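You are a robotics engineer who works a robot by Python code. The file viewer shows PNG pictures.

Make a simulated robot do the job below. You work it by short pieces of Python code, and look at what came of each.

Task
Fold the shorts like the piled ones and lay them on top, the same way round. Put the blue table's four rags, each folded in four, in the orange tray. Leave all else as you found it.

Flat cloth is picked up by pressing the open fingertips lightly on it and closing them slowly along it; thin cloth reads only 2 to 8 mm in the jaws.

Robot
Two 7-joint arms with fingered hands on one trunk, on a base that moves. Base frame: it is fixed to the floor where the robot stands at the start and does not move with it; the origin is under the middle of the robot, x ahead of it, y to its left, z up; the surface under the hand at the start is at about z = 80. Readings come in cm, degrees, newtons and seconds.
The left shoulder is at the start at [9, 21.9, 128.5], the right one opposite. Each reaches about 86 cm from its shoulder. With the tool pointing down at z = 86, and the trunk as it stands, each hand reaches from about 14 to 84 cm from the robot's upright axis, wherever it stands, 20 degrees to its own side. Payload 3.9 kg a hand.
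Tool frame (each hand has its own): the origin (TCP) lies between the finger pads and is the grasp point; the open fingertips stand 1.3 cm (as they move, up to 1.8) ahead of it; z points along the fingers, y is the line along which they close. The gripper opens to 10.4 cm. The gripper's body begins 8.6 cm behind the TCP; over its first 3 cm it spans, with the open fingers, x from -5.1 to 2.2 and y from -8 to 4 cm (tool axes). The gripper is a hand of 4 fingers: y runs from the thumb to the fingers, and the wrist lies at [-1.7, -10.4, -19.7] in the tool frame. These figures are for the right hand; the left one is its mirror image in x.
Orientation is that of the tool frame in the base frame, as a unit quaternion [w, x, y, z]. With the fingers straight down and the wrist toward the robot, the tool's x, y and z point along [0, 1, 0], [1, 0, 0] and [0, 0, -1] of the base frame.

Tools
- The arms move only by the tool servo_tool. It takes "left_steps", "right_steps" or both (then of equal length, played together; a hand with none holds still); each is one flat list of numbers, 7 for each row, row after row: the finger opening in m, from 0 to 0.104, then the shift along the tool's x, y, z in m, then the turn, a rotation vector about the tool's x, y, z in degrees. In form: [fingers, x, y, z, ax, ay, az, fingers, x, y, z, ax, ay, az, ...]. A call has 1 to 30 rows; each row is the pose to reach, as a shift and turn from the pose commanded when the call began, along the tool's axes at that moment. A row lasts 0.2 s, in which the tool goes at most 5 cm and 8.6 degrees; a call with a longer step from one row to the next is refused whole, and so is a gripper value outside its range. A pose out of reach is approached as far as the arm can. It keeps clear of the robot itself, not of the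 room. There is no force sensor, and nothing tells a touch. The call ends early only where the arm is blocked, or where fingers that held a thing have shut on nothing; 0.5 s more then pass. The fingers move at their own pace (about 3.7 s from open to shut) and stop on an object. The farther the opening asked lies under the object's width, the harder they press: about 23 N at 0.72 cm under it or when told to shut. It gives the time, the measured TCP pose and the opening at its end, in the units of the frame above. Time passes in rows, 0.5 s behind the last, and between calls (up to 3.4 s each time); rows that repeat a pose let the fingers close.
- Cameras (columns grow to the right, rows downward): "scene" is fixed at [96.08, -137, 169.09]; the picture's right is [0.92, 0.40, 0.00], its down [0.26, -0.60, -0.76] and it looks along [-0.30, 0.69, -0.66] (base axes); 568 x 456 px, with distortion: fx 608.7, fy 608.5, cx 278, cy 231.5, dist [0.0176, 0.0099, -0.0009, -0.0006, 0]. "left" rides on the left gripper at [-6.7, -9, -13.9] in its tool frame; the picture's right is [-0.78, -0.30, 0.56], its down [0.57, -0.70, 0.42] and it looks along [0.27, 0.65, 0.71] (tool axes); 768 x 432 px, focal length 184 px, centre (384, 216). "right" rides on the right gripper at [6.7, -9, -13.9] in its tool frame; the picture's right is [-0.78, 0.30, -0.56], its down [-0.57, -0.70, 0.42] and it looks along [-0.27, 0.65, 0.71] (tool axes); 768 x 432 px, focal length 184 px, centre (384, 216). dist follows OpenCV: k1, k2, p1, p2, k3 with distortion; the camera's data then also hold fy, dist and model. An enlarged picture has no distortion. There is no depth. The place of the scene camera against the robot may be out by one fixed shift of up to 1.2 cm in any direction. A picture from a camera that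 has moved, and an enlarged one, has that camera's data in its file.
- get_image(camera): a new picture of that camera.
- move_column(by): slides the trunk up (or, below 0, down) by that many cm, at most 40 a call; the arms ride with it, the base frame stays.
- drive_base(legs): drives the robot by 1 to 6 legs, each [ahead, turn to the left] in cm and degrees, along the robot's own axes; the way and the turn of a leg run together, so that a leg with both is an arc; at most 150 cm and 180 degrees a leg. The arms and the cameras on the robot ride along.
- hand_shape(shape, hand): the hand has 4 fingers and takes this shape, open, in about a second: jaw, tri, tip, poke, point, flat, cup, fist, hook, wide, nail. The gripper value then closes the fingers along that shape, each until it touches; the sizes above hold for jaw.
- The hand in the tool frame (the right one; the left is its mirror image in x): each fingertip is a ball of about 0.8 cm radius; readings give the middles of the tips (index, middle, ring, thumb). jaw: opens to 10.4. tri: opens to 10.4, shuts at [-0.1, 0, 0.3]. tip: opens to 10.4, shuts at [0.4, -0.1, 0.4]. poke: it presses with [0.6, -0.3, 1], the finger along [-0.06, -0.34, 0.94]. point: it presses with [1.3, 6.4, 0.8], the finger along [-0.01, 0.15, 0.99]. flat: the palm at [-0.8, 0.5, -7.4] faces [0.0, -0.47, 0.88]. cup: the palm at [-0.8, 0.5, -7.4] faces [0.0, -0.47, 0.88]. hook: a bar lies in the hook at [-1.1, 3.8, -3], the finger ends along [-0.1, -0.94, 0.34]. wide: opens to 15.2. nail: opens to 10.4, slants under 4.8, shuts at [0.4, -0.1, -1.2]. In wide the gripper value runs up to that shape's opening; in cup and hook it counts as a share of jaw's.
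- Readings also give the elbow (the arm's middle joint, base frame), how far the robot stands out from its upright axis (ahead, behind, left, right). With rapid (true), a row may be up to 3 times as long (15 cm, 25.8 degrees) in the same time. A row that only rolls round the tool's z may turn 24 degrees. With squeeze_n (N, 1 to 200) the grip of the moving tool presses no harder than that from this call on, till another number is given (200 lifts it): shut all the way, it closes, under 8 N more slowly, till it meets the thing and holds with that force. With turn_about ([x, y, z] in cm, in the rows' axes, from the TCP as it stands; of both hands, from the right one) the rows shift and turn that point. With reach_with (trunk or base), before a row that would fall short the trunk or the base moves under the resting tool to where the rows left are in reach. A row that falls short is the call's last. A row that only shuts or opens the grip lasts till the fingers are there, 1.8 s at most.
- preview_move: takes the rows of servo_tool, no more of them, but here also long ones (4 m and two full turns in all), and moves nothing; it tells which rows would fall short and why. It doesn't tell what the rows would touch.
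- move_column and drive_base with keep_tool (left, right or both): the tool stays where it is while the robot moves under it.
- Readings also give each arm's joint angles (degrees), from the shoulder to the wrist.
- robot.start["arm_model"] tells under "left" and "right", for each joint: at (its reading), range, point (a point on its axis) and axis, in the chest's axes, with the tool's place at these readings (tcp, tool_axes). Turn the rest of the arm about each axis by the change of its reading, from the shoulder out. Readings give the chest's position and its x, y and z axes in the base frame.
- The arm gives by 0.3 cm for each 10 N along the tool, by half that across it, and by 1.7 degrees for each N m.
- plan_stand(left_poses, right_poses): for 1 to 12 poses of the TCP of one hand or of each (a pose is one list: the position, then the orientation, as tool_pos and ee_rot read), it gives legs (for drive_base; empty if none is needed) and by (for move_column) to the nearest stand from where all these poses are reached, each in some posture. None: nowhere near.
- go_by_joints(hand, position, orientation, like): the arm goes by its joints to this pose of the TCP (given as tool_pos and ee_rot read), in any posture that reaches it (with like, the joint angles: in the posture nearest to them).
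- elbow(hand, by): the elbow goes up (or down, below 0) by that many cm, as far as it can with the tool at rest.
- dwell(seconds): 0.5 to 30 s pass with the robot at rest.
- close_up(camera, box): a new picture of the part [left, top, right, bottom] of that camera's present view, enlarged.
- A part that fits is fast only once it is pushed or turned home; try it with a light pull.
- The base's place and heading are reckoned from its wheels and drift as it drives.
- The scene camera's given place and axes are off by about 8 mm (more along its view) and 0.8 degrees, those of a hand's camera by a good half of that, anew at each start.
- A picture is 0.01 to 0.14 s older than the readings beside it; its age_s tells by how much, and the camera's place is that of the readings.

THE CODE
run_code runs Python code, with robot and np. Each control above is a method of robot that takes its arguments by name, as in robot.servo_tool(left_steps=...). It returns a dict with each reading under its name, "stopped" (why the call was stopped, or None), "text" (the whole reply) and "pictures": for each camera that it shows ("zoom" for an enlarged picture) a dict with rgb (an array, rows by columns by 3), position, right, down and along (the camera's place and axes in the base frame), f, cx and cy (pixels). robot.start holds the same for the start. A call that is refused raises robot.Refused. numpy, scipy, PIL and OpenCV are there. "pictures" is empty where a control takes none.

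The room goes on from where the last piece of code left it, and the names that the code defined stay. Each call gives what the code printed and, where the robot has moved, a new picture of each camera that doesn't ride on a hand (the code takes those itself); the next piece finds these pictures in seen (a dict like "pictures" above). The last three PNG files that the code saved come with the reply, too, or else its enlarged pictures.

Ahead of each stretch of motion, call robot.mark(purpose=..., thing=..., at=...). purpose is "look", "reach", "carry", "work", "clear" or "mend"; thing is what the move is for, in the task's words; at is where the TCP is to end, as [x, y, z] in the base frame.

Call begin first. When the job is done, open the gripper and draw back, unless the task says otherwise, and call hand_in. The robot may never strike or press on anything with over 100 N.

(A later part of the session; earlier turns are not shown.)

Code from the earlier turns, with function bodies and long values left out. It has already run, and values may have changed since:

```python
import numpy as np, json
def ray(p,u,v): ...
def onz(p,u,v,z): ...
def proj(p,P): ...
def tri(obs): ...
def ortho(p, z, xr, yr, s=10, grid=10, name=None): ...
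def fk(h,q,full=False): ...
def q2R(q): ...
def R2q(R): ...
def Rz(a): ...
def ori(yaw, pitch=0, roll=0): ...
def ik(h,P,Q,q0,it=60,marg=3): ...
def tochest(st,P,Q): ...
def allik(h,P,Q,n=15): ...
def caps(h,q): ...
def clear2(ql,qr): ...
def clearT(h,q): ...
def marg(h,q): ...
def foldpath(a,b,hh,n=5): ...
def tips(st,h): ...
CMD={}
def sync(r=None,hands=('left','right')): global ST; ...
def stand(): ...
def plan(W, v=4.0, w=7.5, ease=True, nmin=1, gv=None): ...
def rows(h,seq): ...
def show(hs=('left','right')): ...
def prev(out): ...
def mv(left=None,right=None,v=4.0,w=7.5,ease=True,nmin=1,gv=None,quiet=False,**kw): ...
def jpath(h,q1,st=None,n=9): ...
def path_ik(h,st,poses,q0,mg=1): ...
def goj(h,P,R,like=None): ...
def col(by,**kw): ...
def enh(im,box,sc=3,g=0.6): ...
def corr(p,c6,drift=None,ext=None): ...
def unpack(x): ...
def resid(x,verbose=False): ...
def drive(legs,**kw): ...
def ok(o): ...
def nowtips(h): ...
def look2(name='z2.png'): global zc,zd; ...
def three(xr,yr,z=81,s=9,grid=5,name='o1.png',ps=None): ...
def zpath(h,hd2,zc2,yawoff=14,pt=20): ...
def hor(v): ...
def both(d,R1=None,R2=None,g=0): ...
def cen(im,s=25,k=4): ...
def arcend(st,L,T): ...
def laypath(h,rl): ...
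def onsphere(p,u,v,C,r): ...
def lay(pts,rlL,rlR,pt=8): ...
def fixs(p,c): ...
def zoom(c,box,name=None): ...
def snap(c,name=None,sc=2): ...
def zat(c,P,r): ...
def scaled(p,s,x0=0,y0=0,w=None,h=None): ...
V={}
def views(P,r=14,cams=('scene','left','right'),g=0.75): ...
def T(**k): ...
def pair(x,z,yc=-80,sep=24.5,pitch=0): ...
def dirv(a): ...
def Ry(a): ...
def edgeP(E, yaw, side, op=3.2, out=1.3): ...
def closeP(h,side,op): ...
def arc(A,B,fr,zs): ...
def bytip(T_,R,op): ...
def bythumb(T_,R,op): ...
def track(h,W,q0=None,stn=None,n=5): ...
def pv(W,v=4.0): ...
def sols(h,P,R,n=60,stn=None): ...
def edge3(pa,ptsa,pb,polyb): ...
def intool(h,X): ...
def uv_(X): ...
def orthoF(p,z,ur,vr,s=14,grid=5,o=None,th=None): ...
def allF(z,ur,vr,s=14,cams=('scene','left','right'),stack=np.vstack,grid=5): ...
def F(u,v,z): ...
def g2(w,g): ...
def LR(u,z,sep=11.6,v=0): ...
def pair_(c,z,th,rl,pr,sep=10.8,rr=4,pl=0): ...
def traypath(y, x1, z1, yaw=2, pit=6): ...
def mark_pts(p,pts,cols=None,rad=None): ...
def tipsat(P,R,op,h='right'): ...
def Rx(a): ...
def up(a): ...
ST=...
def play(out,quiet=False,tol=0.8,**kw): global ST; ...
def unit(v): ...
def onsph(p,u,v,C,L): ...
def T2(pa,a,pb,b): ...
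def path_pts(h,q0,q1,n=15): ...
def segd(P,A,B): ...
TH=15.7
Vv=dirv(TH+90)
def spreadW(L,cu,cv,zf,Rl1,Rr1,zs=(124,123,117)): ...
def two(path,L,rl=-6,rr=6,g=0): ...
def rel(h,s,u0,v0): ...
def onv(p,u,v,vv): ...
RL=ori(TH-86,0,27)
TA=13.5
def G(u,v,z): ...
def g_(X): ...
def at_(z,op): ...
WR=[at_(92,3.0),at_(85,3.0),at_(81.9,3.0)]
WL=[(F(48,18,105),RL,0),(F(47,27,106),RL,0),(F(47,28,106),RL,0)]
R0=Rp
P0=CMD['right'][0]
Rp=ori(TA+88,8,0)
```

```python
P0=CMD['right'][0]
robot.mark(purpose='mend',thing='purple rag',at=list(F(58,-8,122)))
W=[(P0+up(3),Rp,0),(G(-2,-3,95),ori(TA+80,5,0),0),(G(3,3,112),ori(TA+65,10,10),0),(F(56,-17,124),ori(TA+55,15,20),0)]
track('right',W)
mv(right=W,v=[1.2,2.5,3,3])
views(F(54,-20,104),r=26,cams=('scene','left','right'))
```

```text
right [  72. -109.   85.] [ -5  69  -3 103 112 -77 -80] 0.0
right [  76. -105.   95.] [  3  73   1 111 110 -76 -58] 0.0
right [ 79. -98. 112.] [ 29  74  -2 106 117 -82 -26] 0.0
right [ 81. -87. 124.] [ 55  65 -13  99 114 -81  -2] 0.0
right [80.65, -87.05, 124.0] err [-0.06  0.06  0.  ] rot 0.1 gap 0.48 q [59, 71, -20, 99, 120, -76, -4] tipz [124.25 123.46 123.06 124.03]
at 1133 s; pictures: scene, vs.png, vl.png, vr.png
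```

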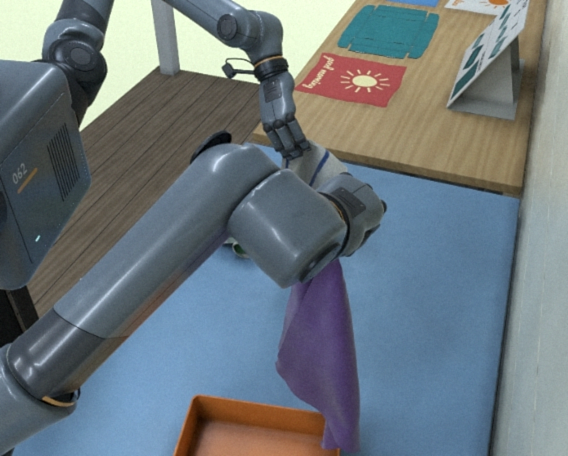

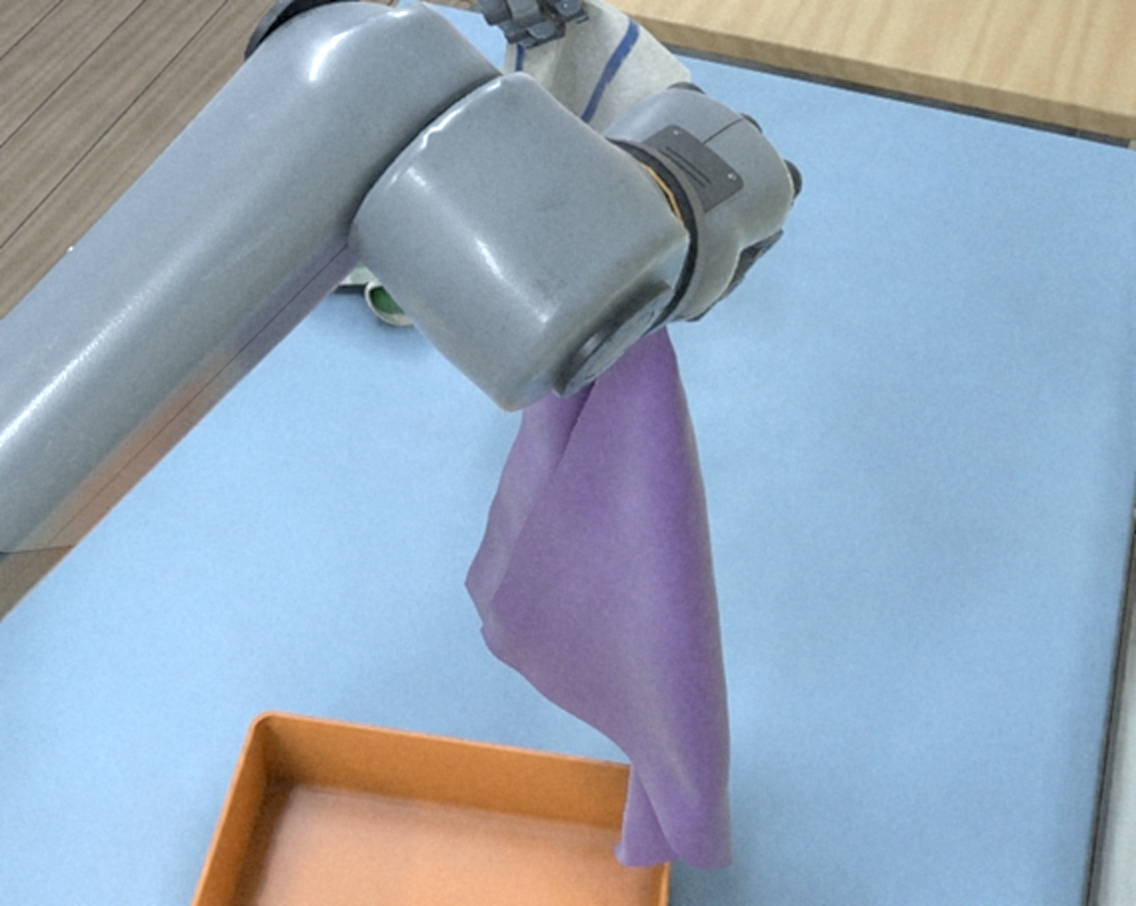

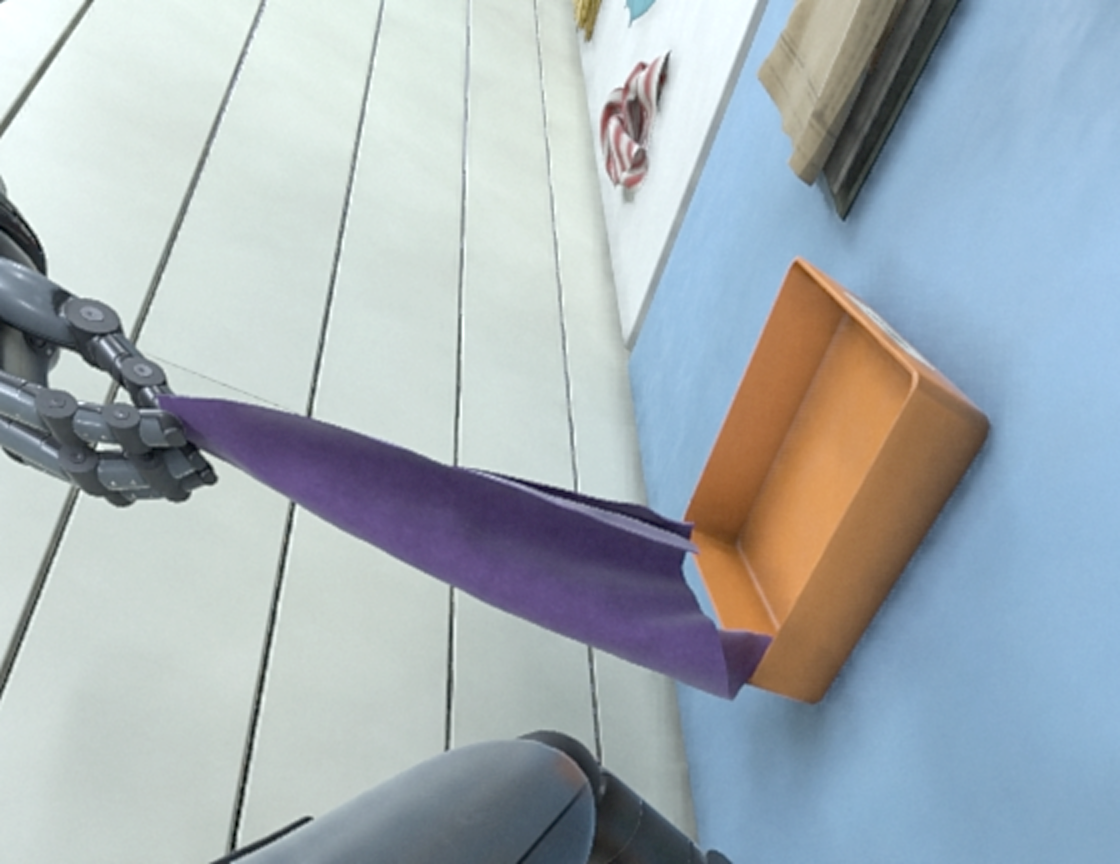

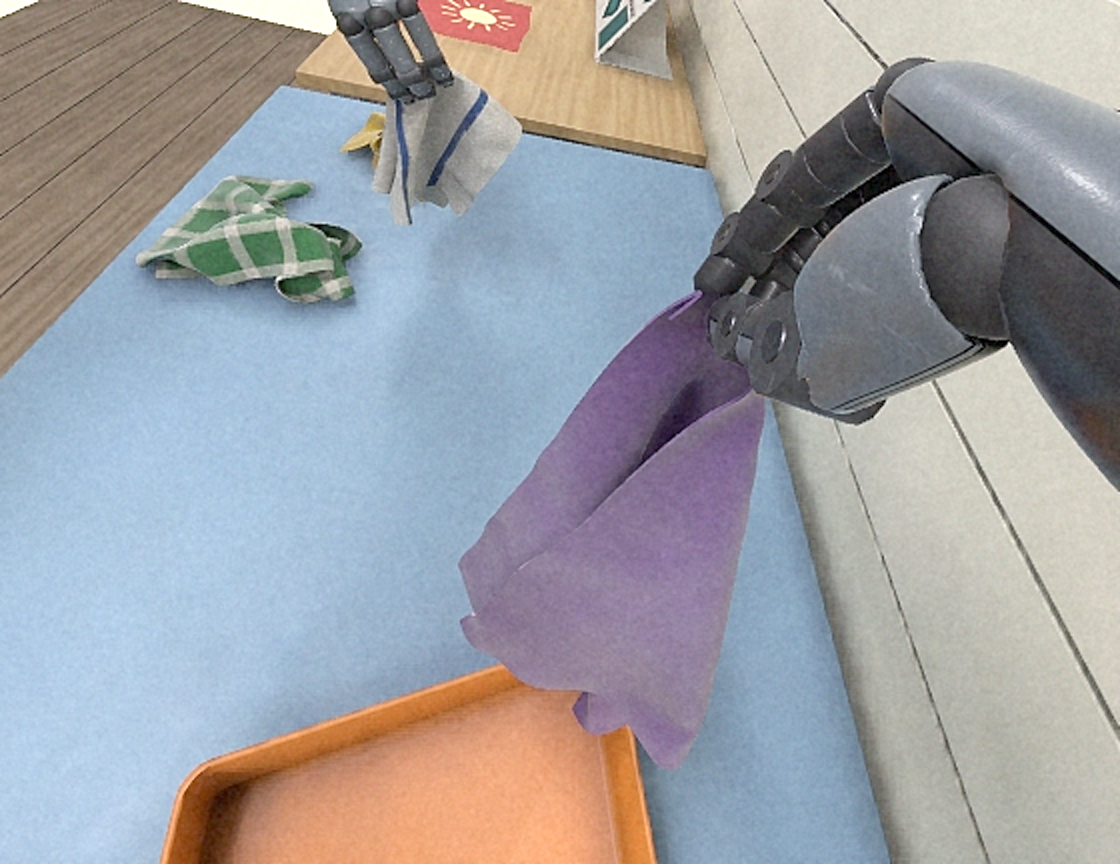

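```python
W=[(F(51,-7,124),ori(62,10,10),0),(F(51,-5,112),ori(58,5,5),0),(F(57,0,98),ori(55,0,0),0),(F(64,5.5,87),ori(55,-8,0),0),(F(68,8.5,82.8),ori(55,-10,0),0)]
robot.mark(purpose='mend',thing='purple rag',at=list(W[-1][0]))
track('right',W)
mv(right=W,v=[3.5,3.5,3,2.5,1.8],quiet=True)
P0,R0,_=CMD['right']; d=dirv(55)
robot.mark(purpose='clear',thing='purple rag',at=list(F(66,-6,104)))
mv(right=[(P0+d*0.3,R0,1.8),(P0+d*3,R0,2.6)],v=1.0,gv=0.6,ease=False,quiet=True)
robot.mark(purpose='reach',thing='white rag',at=list(F(62,-8,104)))
WR=[(P0+d*3+up(5),ori(62,-5,0),3.2),(F(68,-4,100),ori(90,0,15),3.6),(F(63,-12,108),ori(TH+90,0,30),3.6)]
WL=[(None,None,0),(F(46,18,106),RL,0),(F(45,-1,105),ori(TH-88,0,33),0)]
track('right',WR); track('left',WL)
mv(left=WL,right=WR,v=3,w=6)
views(F(51,-1,99),r=12)
```

```text
right [ 73. -79. 124.] [ 66  70 -28 121  99 -71  25] 0.0
right [ 73. -77. 112.] [ 62  70 -43 131  79 -64  35] 0.0
right [ 77. -70.  98.] [ 63  51 -64 114  55 -61  40] 0.0
right [ 82. -63.  87.] [ 67  26 -72  77  59 -56  29] 0.0
right [ 85. -59.  83.] [ 71   8 -72  46  66 -51  14] 0.0
STOPPED None ['right']
clock: 1140.0
left_tool_pos: [59.91, -46.39, 106.1]
left_ee_rot: [-0.045, 0.958, 0.168, 0.227]
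left_finger_gap: 0.48
left_shape: jaw
left_fingertips: [[-0.8, 1.0, 0.42], [1.09, 1.09, 0.36], [3.04, 0.52, 0.09], [0.09, -0.58, 0.07]]
left_joint angles: [56.3, 119.0, -53.9, 135.0, 135.0, -38.2, -75.3]
left_elbow: [15.5, -37.29, 133.09]
right_tool_pos: [86.27, -57.79, 82.77]
right_ee_rot: [-0.028, 0.296, 0.951, -0.083]
right_finger_gap: 2.72
right_shape: jaw
right_fingertips: [[0.87, 2.15, 0.39], [-1
right [86.27, -57.79, 82.77] err [-0.81 -0.93 -0.03] rot 0.5 gap 2.72 q [80, -6, -83, 18, 91, -46, -1] tipz [82.01 81.97 82.39 82.97]
Traceback (most recent call last):
  File "code377", line 7, in <module>
    mv(right=[(P0+d*0.3,R0,1.8),(P0+d*3,R0,2.6)],v=1.0,gv=0.6,ease=False,quiet=True)
    ~~^^^^^^^^^^^^^^^^^^^^^^^^^^^^^^^^^^^^^^^^^^^^^^^^^^^^^^^^^^^^^^^^^^^^^^^^^^^^^^
  File "code15", line 72, in mv
    return play(plan(W,v,w,ease,nmin,gv),quiet,**kw)
  File "code264", line 16, in play
    raise RuntimeError('stopped')
RuntimeError: stopped
at 1140 s; pictures: scene
```

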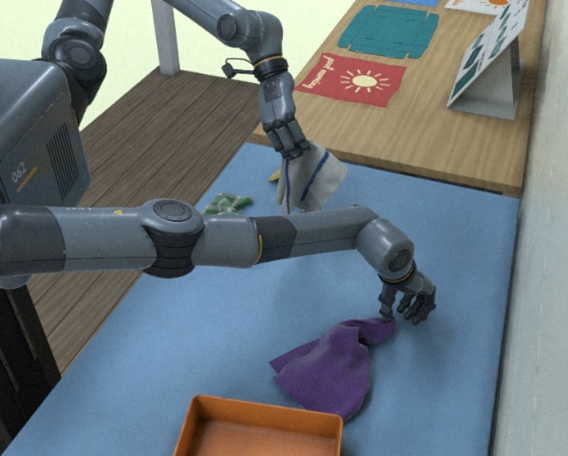

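```python
P0,R0,_=CMD['right']
robot.mark(purpose='reach',thing='white rag',at=list(F(62,-8,104)))
WR=[(P0+up(5)-d*0.5,ori(58,-4,0),3.2),(F(65,-4,100),ori(85,0,12),3.6),(F(59,-12,108),ori(TH+90,0,28),3.6)]
WL=[(None,None,0),(F(46,18,106),RL,0),(F(44,-3,104),ori(TH-88,0,33),0)]
track('right',WR); track('left',WL)
mv(left=WL,right=WR,v=3,w=6)
views(F(50,-3,98),r=12)
```

```text
right [ 86. -58.  88.] [ 57 -14  -9  46  13 -66 -11] 0.9
right [ 86. -72. 100.] [ 58  22 -23  71  73 -89 -27] 0.0
right [ 82. -81. 108.] [  75   40  -44   58  118 -105  -39] 0.0
Traceback (most recent call last):
  File "code378", line 5, in <module>
    track('right',WR); track('left',WL)
                       ~~~~~^^^^^^^^^^^
  File "code175", line 11, in track
    P1,R1=np.array(w[0],float),w[1]; sl=Slerp([0,1],Rot.from_matrix([R0,R1])); em=0
                                                    ~~~~~~~~~~~~~~~^^^^^^^^^
ValueError: setting an array element with a sequence. The requested array has an inhomogeneous shape after 1 dimensions. The detected shape was (2,) + inhomogeneous part.
at 1140 s; pictures: none, as the robot has not moved
```

```python
WR=[(P0+up(5)-d*2,ori(58,0,0),3.2),(F(64,-4,100),ori(85,0,10),3.6),(F(57,-12,108),ori(TH+90,0,26),3.6)]
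WL=[(CMD['left'][0]-Vv*0.5,RL,0),(F(46,18,106),RL,0),(F(44,-3,104),ori(TH-88,0,33),0)]
track('right',WR); track('left',WL)
mv(left=WL,right=WR,v=3,w=6)
views(F(50,-3,98),r=12)
```

```text
right [ 85. -59.  88.] [ 99 -20 144  27 -94 -46 -42] 2.5
right [ 85. -72. 100.] [110 -18 125  55 -62 -90 -82] 2.0
right [ 80. -82. 108.] [ 117   -1  144   48  -90 -112  -91] 0.5
left [ 60. -47. 106.] [ 68 118 -66 136 132 -39 -74] 0.0
left [ 62. -56. 106.] [-14 116  21 141 116 -29 -47] 0.0
left [ 65. -77. 104.] [-63 144  62 140  36 -22  33] 2.3
STOPPED None ['left', 'right']
clock: 1148.1
left_tool_pos: [63.11, -63.67, 105.58]
left_ee_rot: [-0.042, 0.954, 0.159, 0.25]
left_finger_gap: 0.48
left_shape: jaw
left_fingertips: [[-0.8, 1.0, 0.42], [1.09, 1.09, 0.36], [3.04, 0.52, 0.09], [0.09, -0.58, 0.07]]
left_joint angles: [-14.6, 146.9, 24.4, 143.8, 123.7, -2.7, -36.5]
left_elbow: [25.5, -46.11, 144.19]
left hand out of reach, approached as far as the arm can: row 13 (row 13: joint 2, 4 at its end (1 is at the shoulder); short by 3.1 cm and 1.0 degrees)
right_tool_pos
left [63.11, -63.67, 105.58] err [-2.26 13.21  1.58] rot 3.8 gap 0.48 q [-15, 147, 24, 144, 124, -3, -36] tipz [104.82 105.8  106.99 105.56]
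right [82.82, -78.48, 105.34] err [ 2.5   3.55 -2.66] rot 11.7 gap 3.6 q [80, 50, -64, 72, 126, -81, -37] tipz [105.18 104.51 104.18 105.2 ]
Traceback (most recent call last):
  File "code379", line 4, in <module>
    mv(left=WL,right=WR,v=3,w=6)
    ~~^^^^^^^^^^^^^^^^^^^^^^^^^^
  File "code15", line 72, in mv
    return play(plan(W,v,w,ease,nmin,gv),quiet,**kw)
  File "code264", line 16, in play
    raise RuntimeError('stopped')
RuntimeError: stopped
at 1148 s; pictures: scene
```

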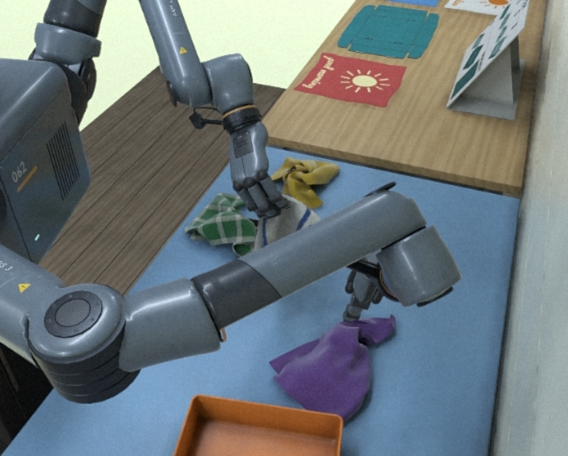

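```python
st=stand(); print(st)
Pt,Rt=F(48.5,-3,103),ori(TH-88,0,27)
q0=np.array(ST['left_joint angles'])
for q in sols('left',Pt,Rt,n=50):
    if q[5]<0:
        pp=path_pts('left',q0,q,13); print(q.round().astype(int),'x',pp[:,0,0].min().round(),pp[:,0,0].max().round(),'y',pp[:,0,1].min().round(),pp[:,0,1].max().round(),'z',pp[:,0,2].min().round(),pp[:,0,2].max().round())
track('left',[(F(49,8,104),Rt),(Pt,Rt)])
print(uv_(CMD['left'][0]),uv_(CMD['right'][0]))
```

```text
(22.16, -85.82, np.float64(15.754143082009984), 120.5)
[  22   -7  -27  126   20 -103  -49] x 63.0 71.0 y -76.0 -48.0 z 98.0 110.0
[ 27   8 -31 128  31 -97 -37] x 63.0 70.0 y -76.0 -50.0 z 100.0 109.0
[ 33  22 -35 130  40 -88 -27] x 63.0 70.0 y -76.0 -51.0 z 101.0 109.0
[ 148   35 -139  114 -119   -8 -135] x 63.0 75.0 y -92.0 -51.0 z 103.0 136.0
[ 53  50 -53 133  54 -64  -8] x 63.0 70.0 y -76.0 -52.0 z 103.0 110.0
[ 126   57 -131  130   26  -12   53] x 63.0 73.0 y -77.0 -52.0 z 103.0 117.0
[ 118   61 -121  132   42  -18   35] x 63.0 72.0 y -76.0 -52.0 z 103.0 116.0
left [ 67. -65. 104.] [-45 141  48 134  96 -13 -20] 0.3
left [ 70. -76. 103.] [-63 144  82 132  66 -27   3] 15.4
[ 45.4  10.3 105.6] [ 60.4  -9.3 105.3]
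at 1148 s; pictures: none, as the robot has not moved
```

```python
robot.mark(purpose='mend',thing='white rag',at=list(F(48.5,0,103)))
goj('left',F(48.5,0,103),ori(TH-88,0,27),like=[53,52,-53,134,56,-62,-8])
CMD['left'][2]=0
views(F(53,0,97),r=12)
```

```text
Traceback (most recent call last):
  File "code381", line 2, in <module>
    goj('left',F(48.5,0,103),ori(TH-88,0,27),like=[53,52,-53,134,56,-62,-8])
    ~~~^^^^^^^^^^^^^^^^^^^^^^^^^^^^^^^^^^^^^^^^^^^^^^^^^^^^^^^^^^^^^^^^^^^^^
  File "code18", line 4, in goj
    r=robot.go_by_joints(hand=h,position=[float(x) for x in P],orientation=R2q(R),**kw)
Refused: it found no way there; nothing moved
at 1148 s; pictures: scene
```

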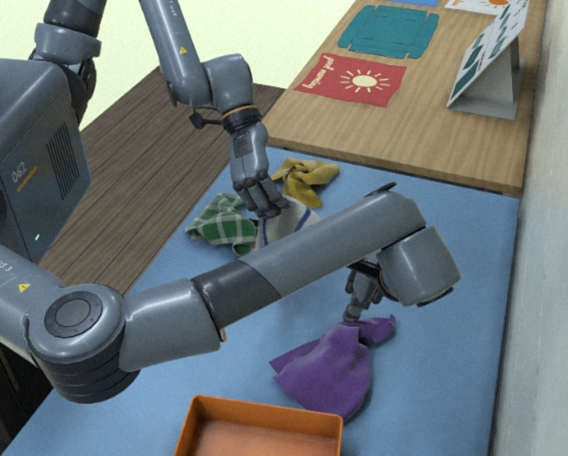

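```python
mv(left=[(F(51,12,104),ori(TH-88,0,24),0)],v=2)
r=robot.elbow(hand='left',by=-18); ST=r; print(r['text'][:200]); show(['left']); print(r['left_elbow'])
```

```text
left [67.94, -60.59, 104.06] err [-0.11 -0.04  0.06] rot 0.3 gap 0.48 q [-46, 139, 50, 125, 129, -21, -52] tipz [103.35 104.17 105.21 104.03]
clock: 1154.2
left_tool_pos: [68.01, -60.56, 104.02]
left_ee_rot: [-0.033, 0.967, 0.149, 0.203]
left_finger_gap: 0.48
left_shape: jaw
left_fingertips: [[-0.8, 1.0, 0.42], [1.09, 1.09, 0.36], [3.04, 0.
left [68.01, -60.56, 104.02] err [-0.04 -0.01  0.02] rot 0.4 gap 0.48 q [-62, 133, 65, 126, 114, -26, -43] tipz [103.31 104.13 105.16 103.99]
[28.71, -38.4, 134.6]
at 1154 s; pictures: scene
```

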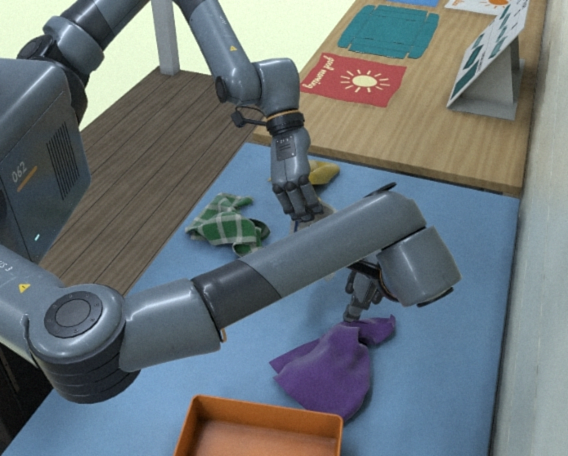

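```python
Pt,Rt=F(51,9,104),ori(TH-88,0,25)
q0=np.array(ST['left_joint angles']); cands=[]
for q in sols('left',Pt,Rt,n=50):
    if q[5]<0 and 0<q[0]<100:
        pp=path_pts('left',q0,q,13); print(q.round().astype(int),'x',pp[:,0,0].min().round(),pp[:,0,0].max().round(),'y',pp[:,0,1].min().round(),pp[:,0,1].max().round(),'z',pp[:,0,2].min().round(),pp[:,0,2].max().round())
```

```text
[  24   12  -10  130   46 -105  -49] x 58.0 69.0 y -63.0 -32.0 z 98.0 109.0
[ 27  39 -18 132  63 -85 -36] x 61.0 69.0 y -63.0 -37.0 z 101.0 108.0
[ 32  54 -24 133  70 -73 -31] x 63.0 69.0 y -63.0 -40.0 z 103.0 108.0
[ 44  71 -39 134  78 -56 -27] x 65.0 69.0 y -63.0 -43.0 z 104.0 108.0
[ 77  84 -76 136  85 -37 -23] x 66.0 69.0 y -63.0 -44.0 z 104.0 108.0
[ 90  85 -89 136  86 -32 -22] x 67.0 70.0 y -63.0 -44.0 z 104.0 109.0
at 1154 s; pictures: none, as the robot has not moved
```

```python
goj('left',Pt,Rt,like=[44,71,-39,134,78,-56,-27]); CMD['left'][2]=0
W=[(F(48,-1,102),ori(TH-88,0,27),0)]; track('left',W); r=pv({'left':W})
```

```text
left [68.87, -63.41, 104.0] err [0. 0. 0.] rot 0.0 gap 0.48 q [44, 71, -38, 134, 77, -57, -26] tipz [103.28 104.13 105.2  103.98]
left [ 69. -74. 102.] [ 48  53 -51 135  54 -63 -10] 0.0
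every row is in reach
left fingertips at the last pose, as now bent (base frame): [[68.4, -75.0, 101.3], [70.0, -74.6, 102.3], [71.4, -73.6, 103.3], [68.5, -73.3, 101.9]]
at 1159 s; pictures: scene
```

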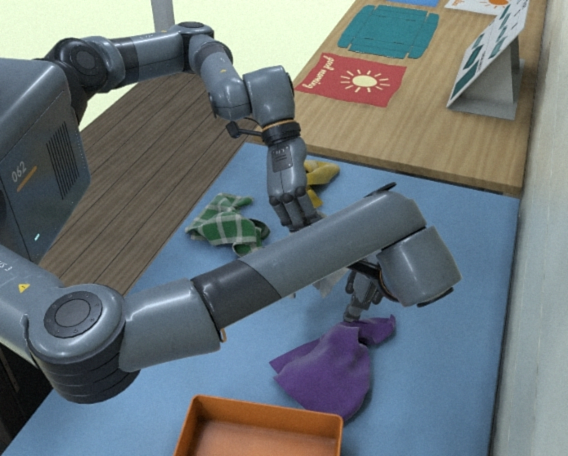

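```python
robot.mark(purpose='carry',thing='white rag',at=list(F(47.5,-3,103)))
W=[(F(47.5,-3,103),ori(TH-88,0,27),0)]; WR=[(F(61,-9,104.5),ori(TH+88,0,20),3.6)]
track('left',W); track('right',WR)
mv(left=W,right=WR,v=2.5)
views(F(53,-3,97),r=11)
```

```text
left [ 69. -76. 103.] [ 52  50 -53 135  53 -65  -7] 0.0
right [ 83. -78. 104.] [ 75  40 -51  62 117 -92 -43] 0.0
left [68.69, -75.92, 103.02] err [-0.05  0.01  0.02] rot 0.3 gap 0.48 q [52, 51, -53, 135, 53, -64, -7] tipz [102.29 103.19 104.31 103.  ]
right [83.34, -78.08, 104.48] err [-0.02 -0.02 -0.02] rot 0.3 gap 3.6 q [81, 43, -63, 61, 126, -88, -46] tipz [104.39 103.67 103.28 104.3 ]
at 1162 s; pictures: scene, vs.png, vl.png, vr.png
```

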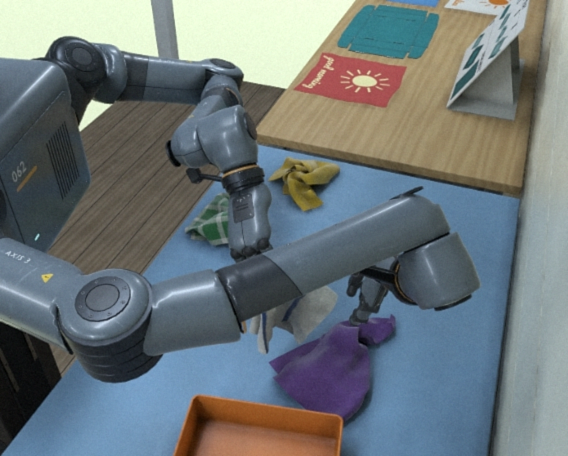

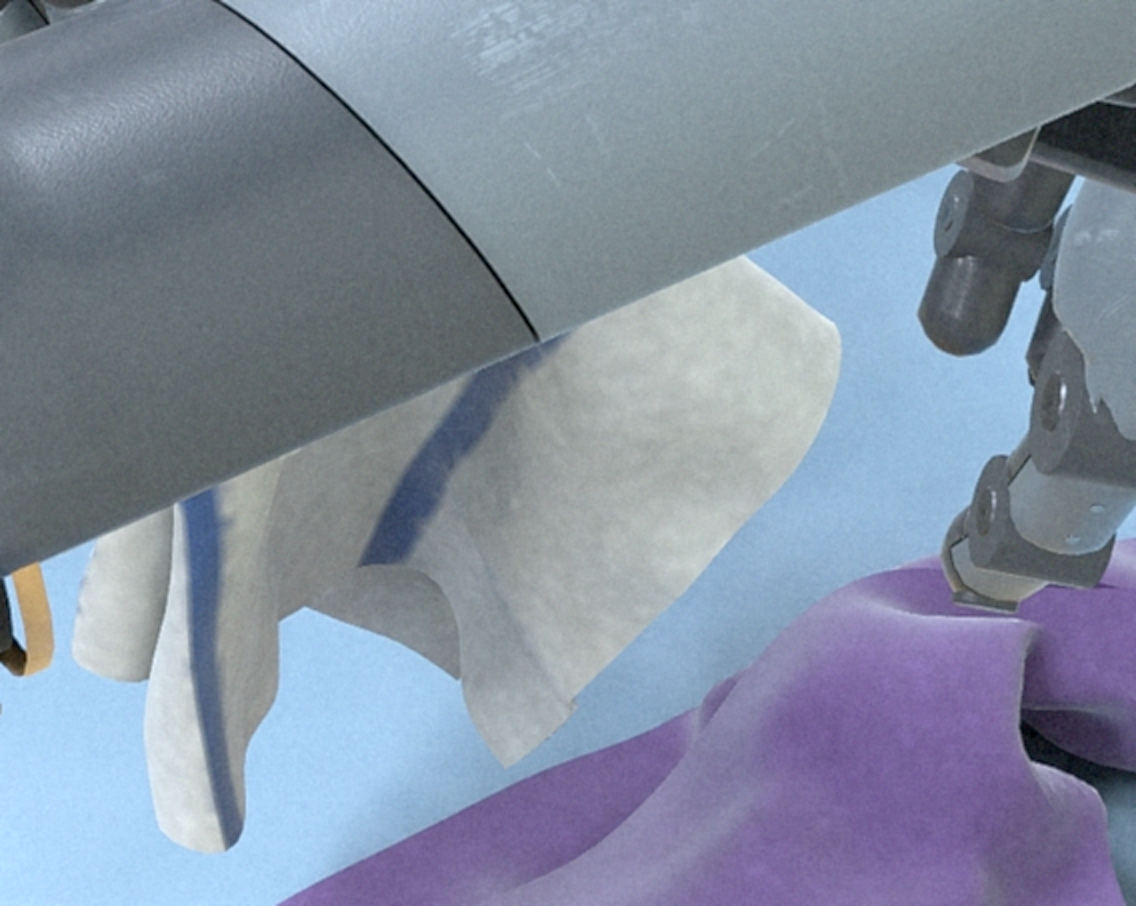

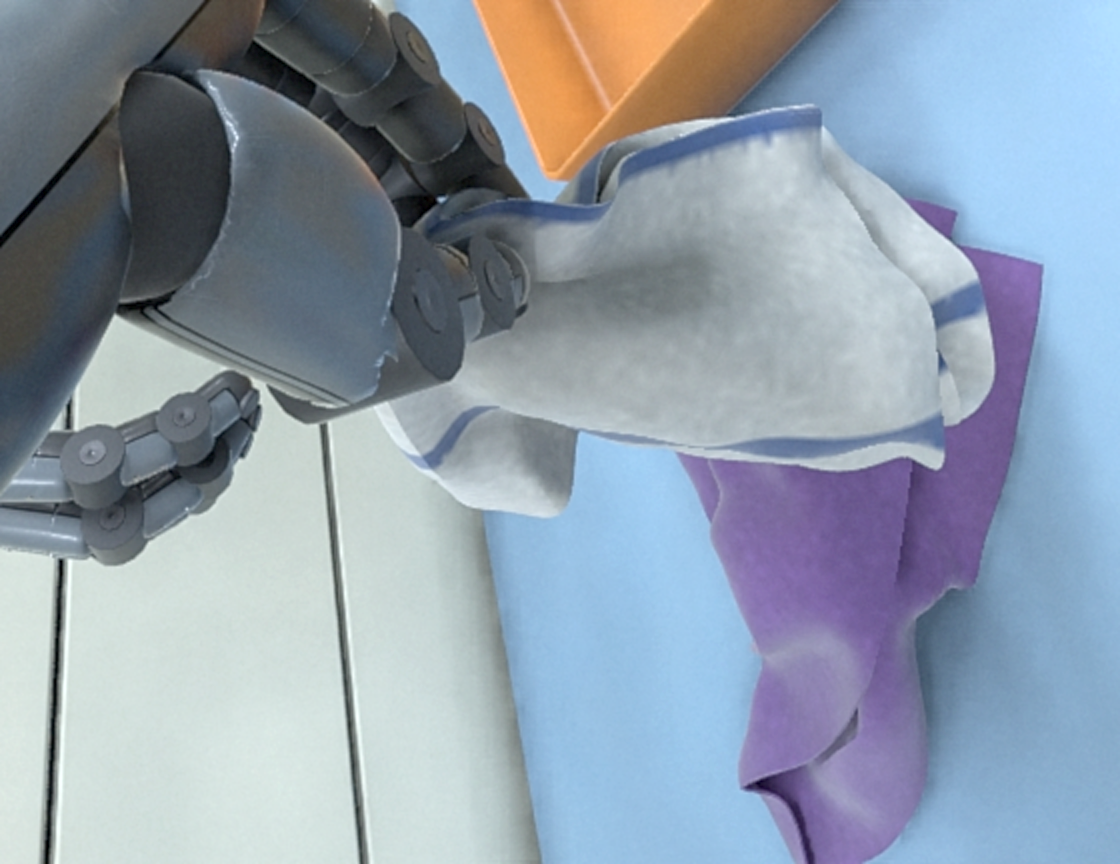

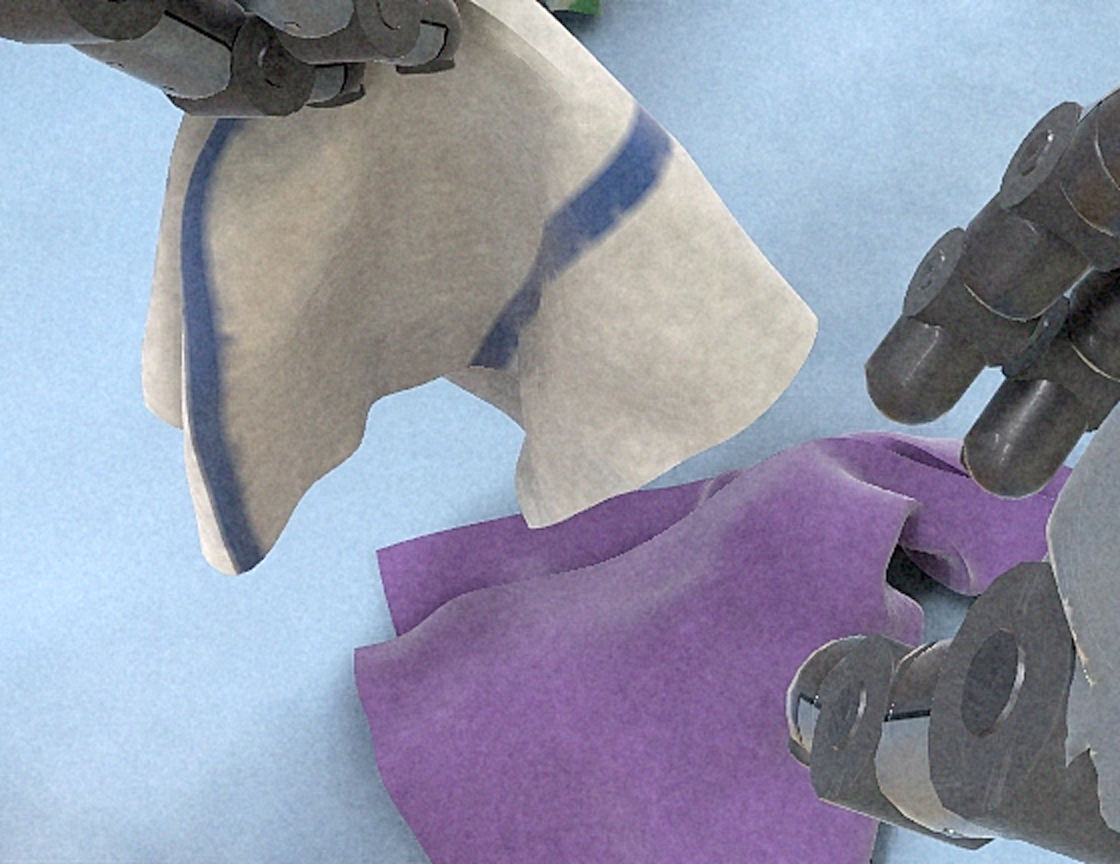

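```python
for n,k in [('end',dict(s=(838,328),r=(817,322))),('end_l',dict(s=(840,345),l=(562,514))),('stripe',dict(r=(655,122),l=(422,460))),('Blong',dict(s=(222,852),r=(240,573))),('Bshort',dict(s=(76,660),r=(146,402),l=(820,106))),('freeL',dict(s=(508,767),r=(530,527))),('stripeLong',dict(s=(385,563),r=(492,366)))]:
    print(n,uv_(T(**k)))
for X,e in edge3(V['s'],[(750,260),(790,290),(820,312)],V['r'],[(600,65),(680,145),(750,240),(817,320)]): print('ridge',uv_(X),round(e,2))
for X,e in edge3(V['s'],[(835,385),(800,462),(750,520),(660,620)],V['r'],[(817,330),(800,370),(760,415),(690,458),(620,495),(545,527)]): print('far edge',uv_(X),round(e,2))
```

```text
[ 78.1 -70.7  97.7] [0.07 0.07]
end [57.9 -0.5 97.7]
[ 77.5 -70.3  95.9] [0.72 0.72]
end_l [57.5  0.1 95.9]
[ 74.1 -72.4 101.9] [0.21 0.21]
stripe [ 53.6  -1.  101.9]
[ 69.7 -80.3  89.3] [0.06 0.06]
Blong [47.3 -7.5 89.3]
[ 66.4 -79.6  92.4] [0.04 0.14 0.14]
Bshort [44.3 -5.8 92.4]
[ 73.  -74.   86.3] [0.03 0.03]
freeL [52.1 -2.3 86.3]
[ 69.3 -71.6  88.1] [0.01 0.01]
stripeLong [49.2  1.1 88.1]
ridge [56.1 -0.4 99.3] 0.0
ridge [56.9 -0.4 98.5] 0.01
ridge [57.5 -0.5 98.1] 0.01
far edge [ 57.9  -9.2 105.5] 0.0
far edge [57.3  8.7 84. ] 0.0
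far edge [55.9 28.1 60.4] 0.0
far edge [55.  -4.4 93.7] 0.0
at 1162 s; pictures: none, as the robot has not moved
```

```python
RR=ori(TH+90,0,37); PR=F(54.9,-0.7,97.4)
WR=[(PR-RR[:,2]*5.5,RR,4),(PR,RR,3.6)]; track('right',WR)
robot.mark(purpose='reach',thing='white rag',at=list(PR))
mv(right=WR,v=[2.2,1.3],w=5)
views(F(55,-1,97),r=8)
```

```text
right [ 78. -71. 102.] [  80   20  -49   37  117 -102  -40] 0.0
right [ 75. -72.  97.] [ 69  27 -50  57 116 -95 -35] 0.0
right [75.21, -71.8, 97.39] err [-0.03 -0.08 -0.01] rot 0.2 gap 3.68 q [76, 30, -64, 56, 130, -89, -39] tipz [97.59 96.39 95.45 97.22]
at 1165 s; pictures: scene, vs.png, vl.png, vr.png
```

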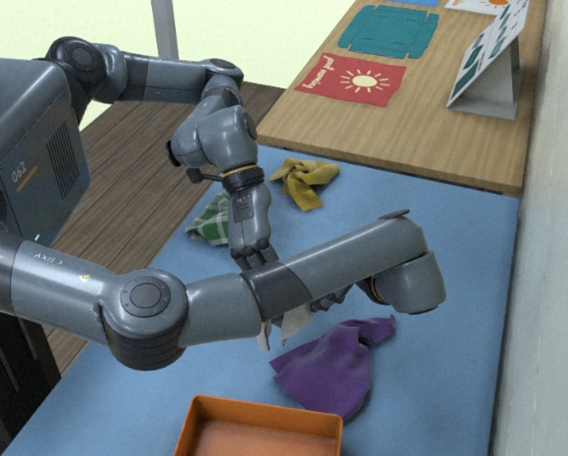

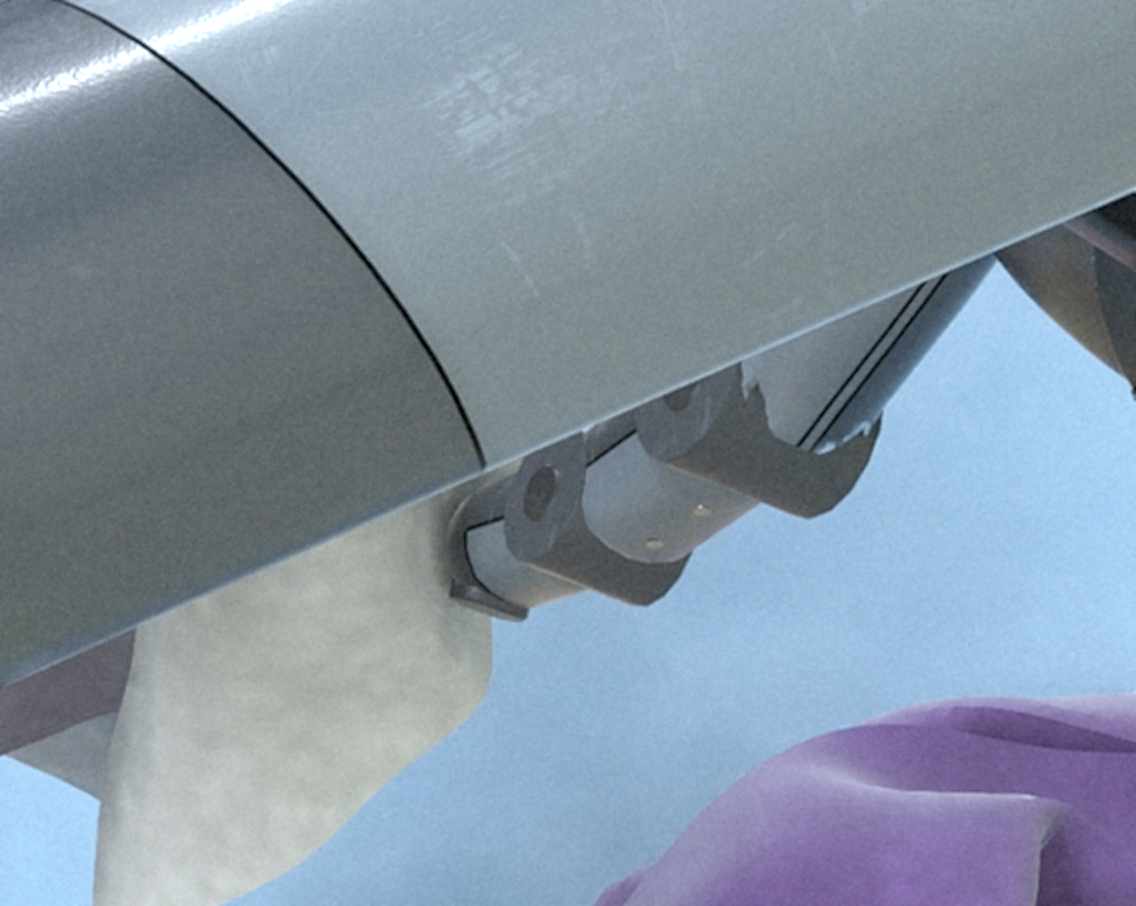

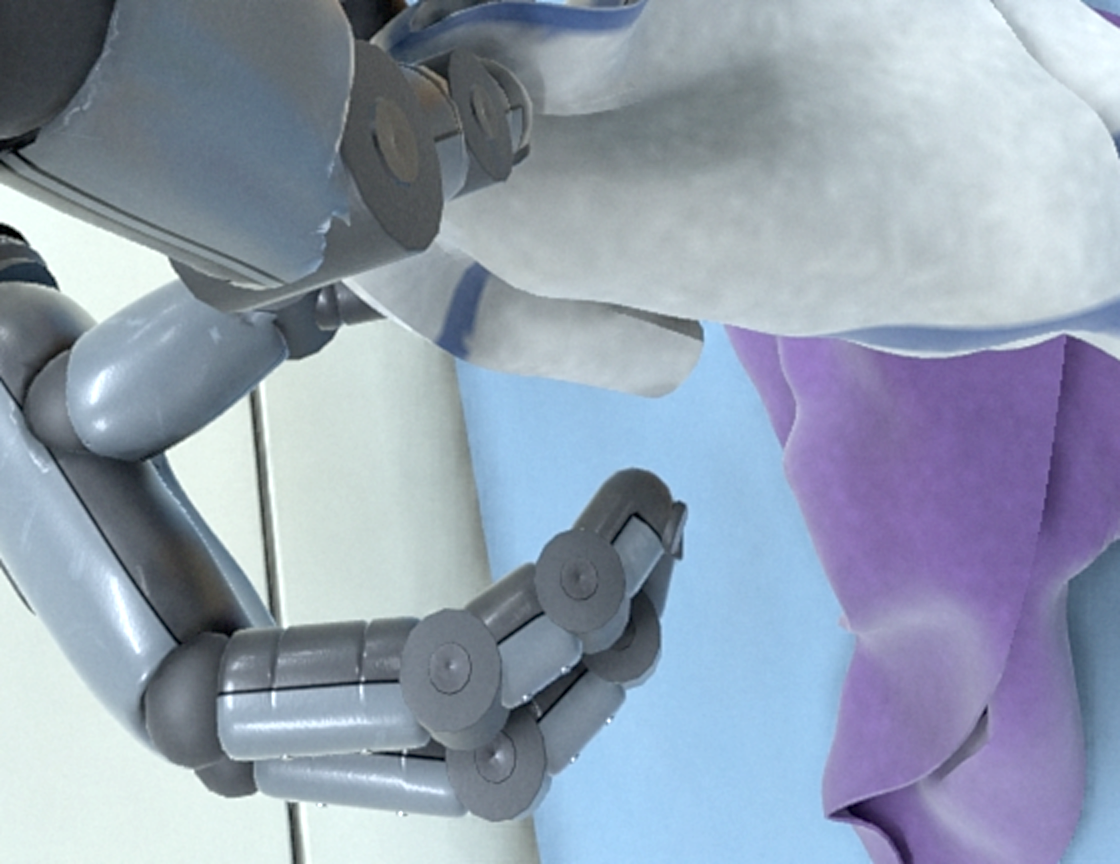

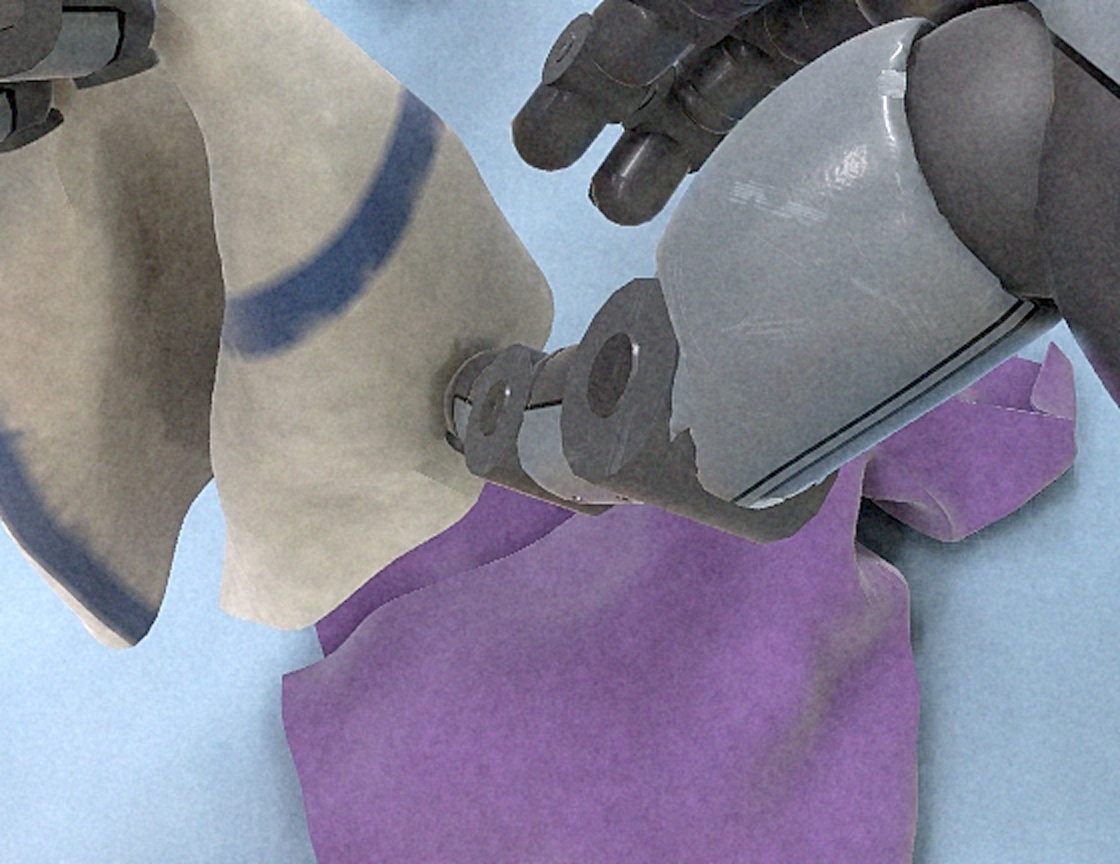

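```python
PR=F(55.1,-2.0,97.6)
mv(right=[(PR,RR,6.6)],v=0.6,gv=0.7,ease=False)
views(F(55,-1,97),r=8)
```

```text
right [75.78, -73.02, 97.62] err [-0.01 -0.1   0.02] rot 0.2 gap 6.48 q [76, 32, -64, 56, 130, -91, -40] tipz [97.9  96.61 95.53 97.42]
at 1168 s; pictures: scene, vs.png, vl.png, vr.png
```

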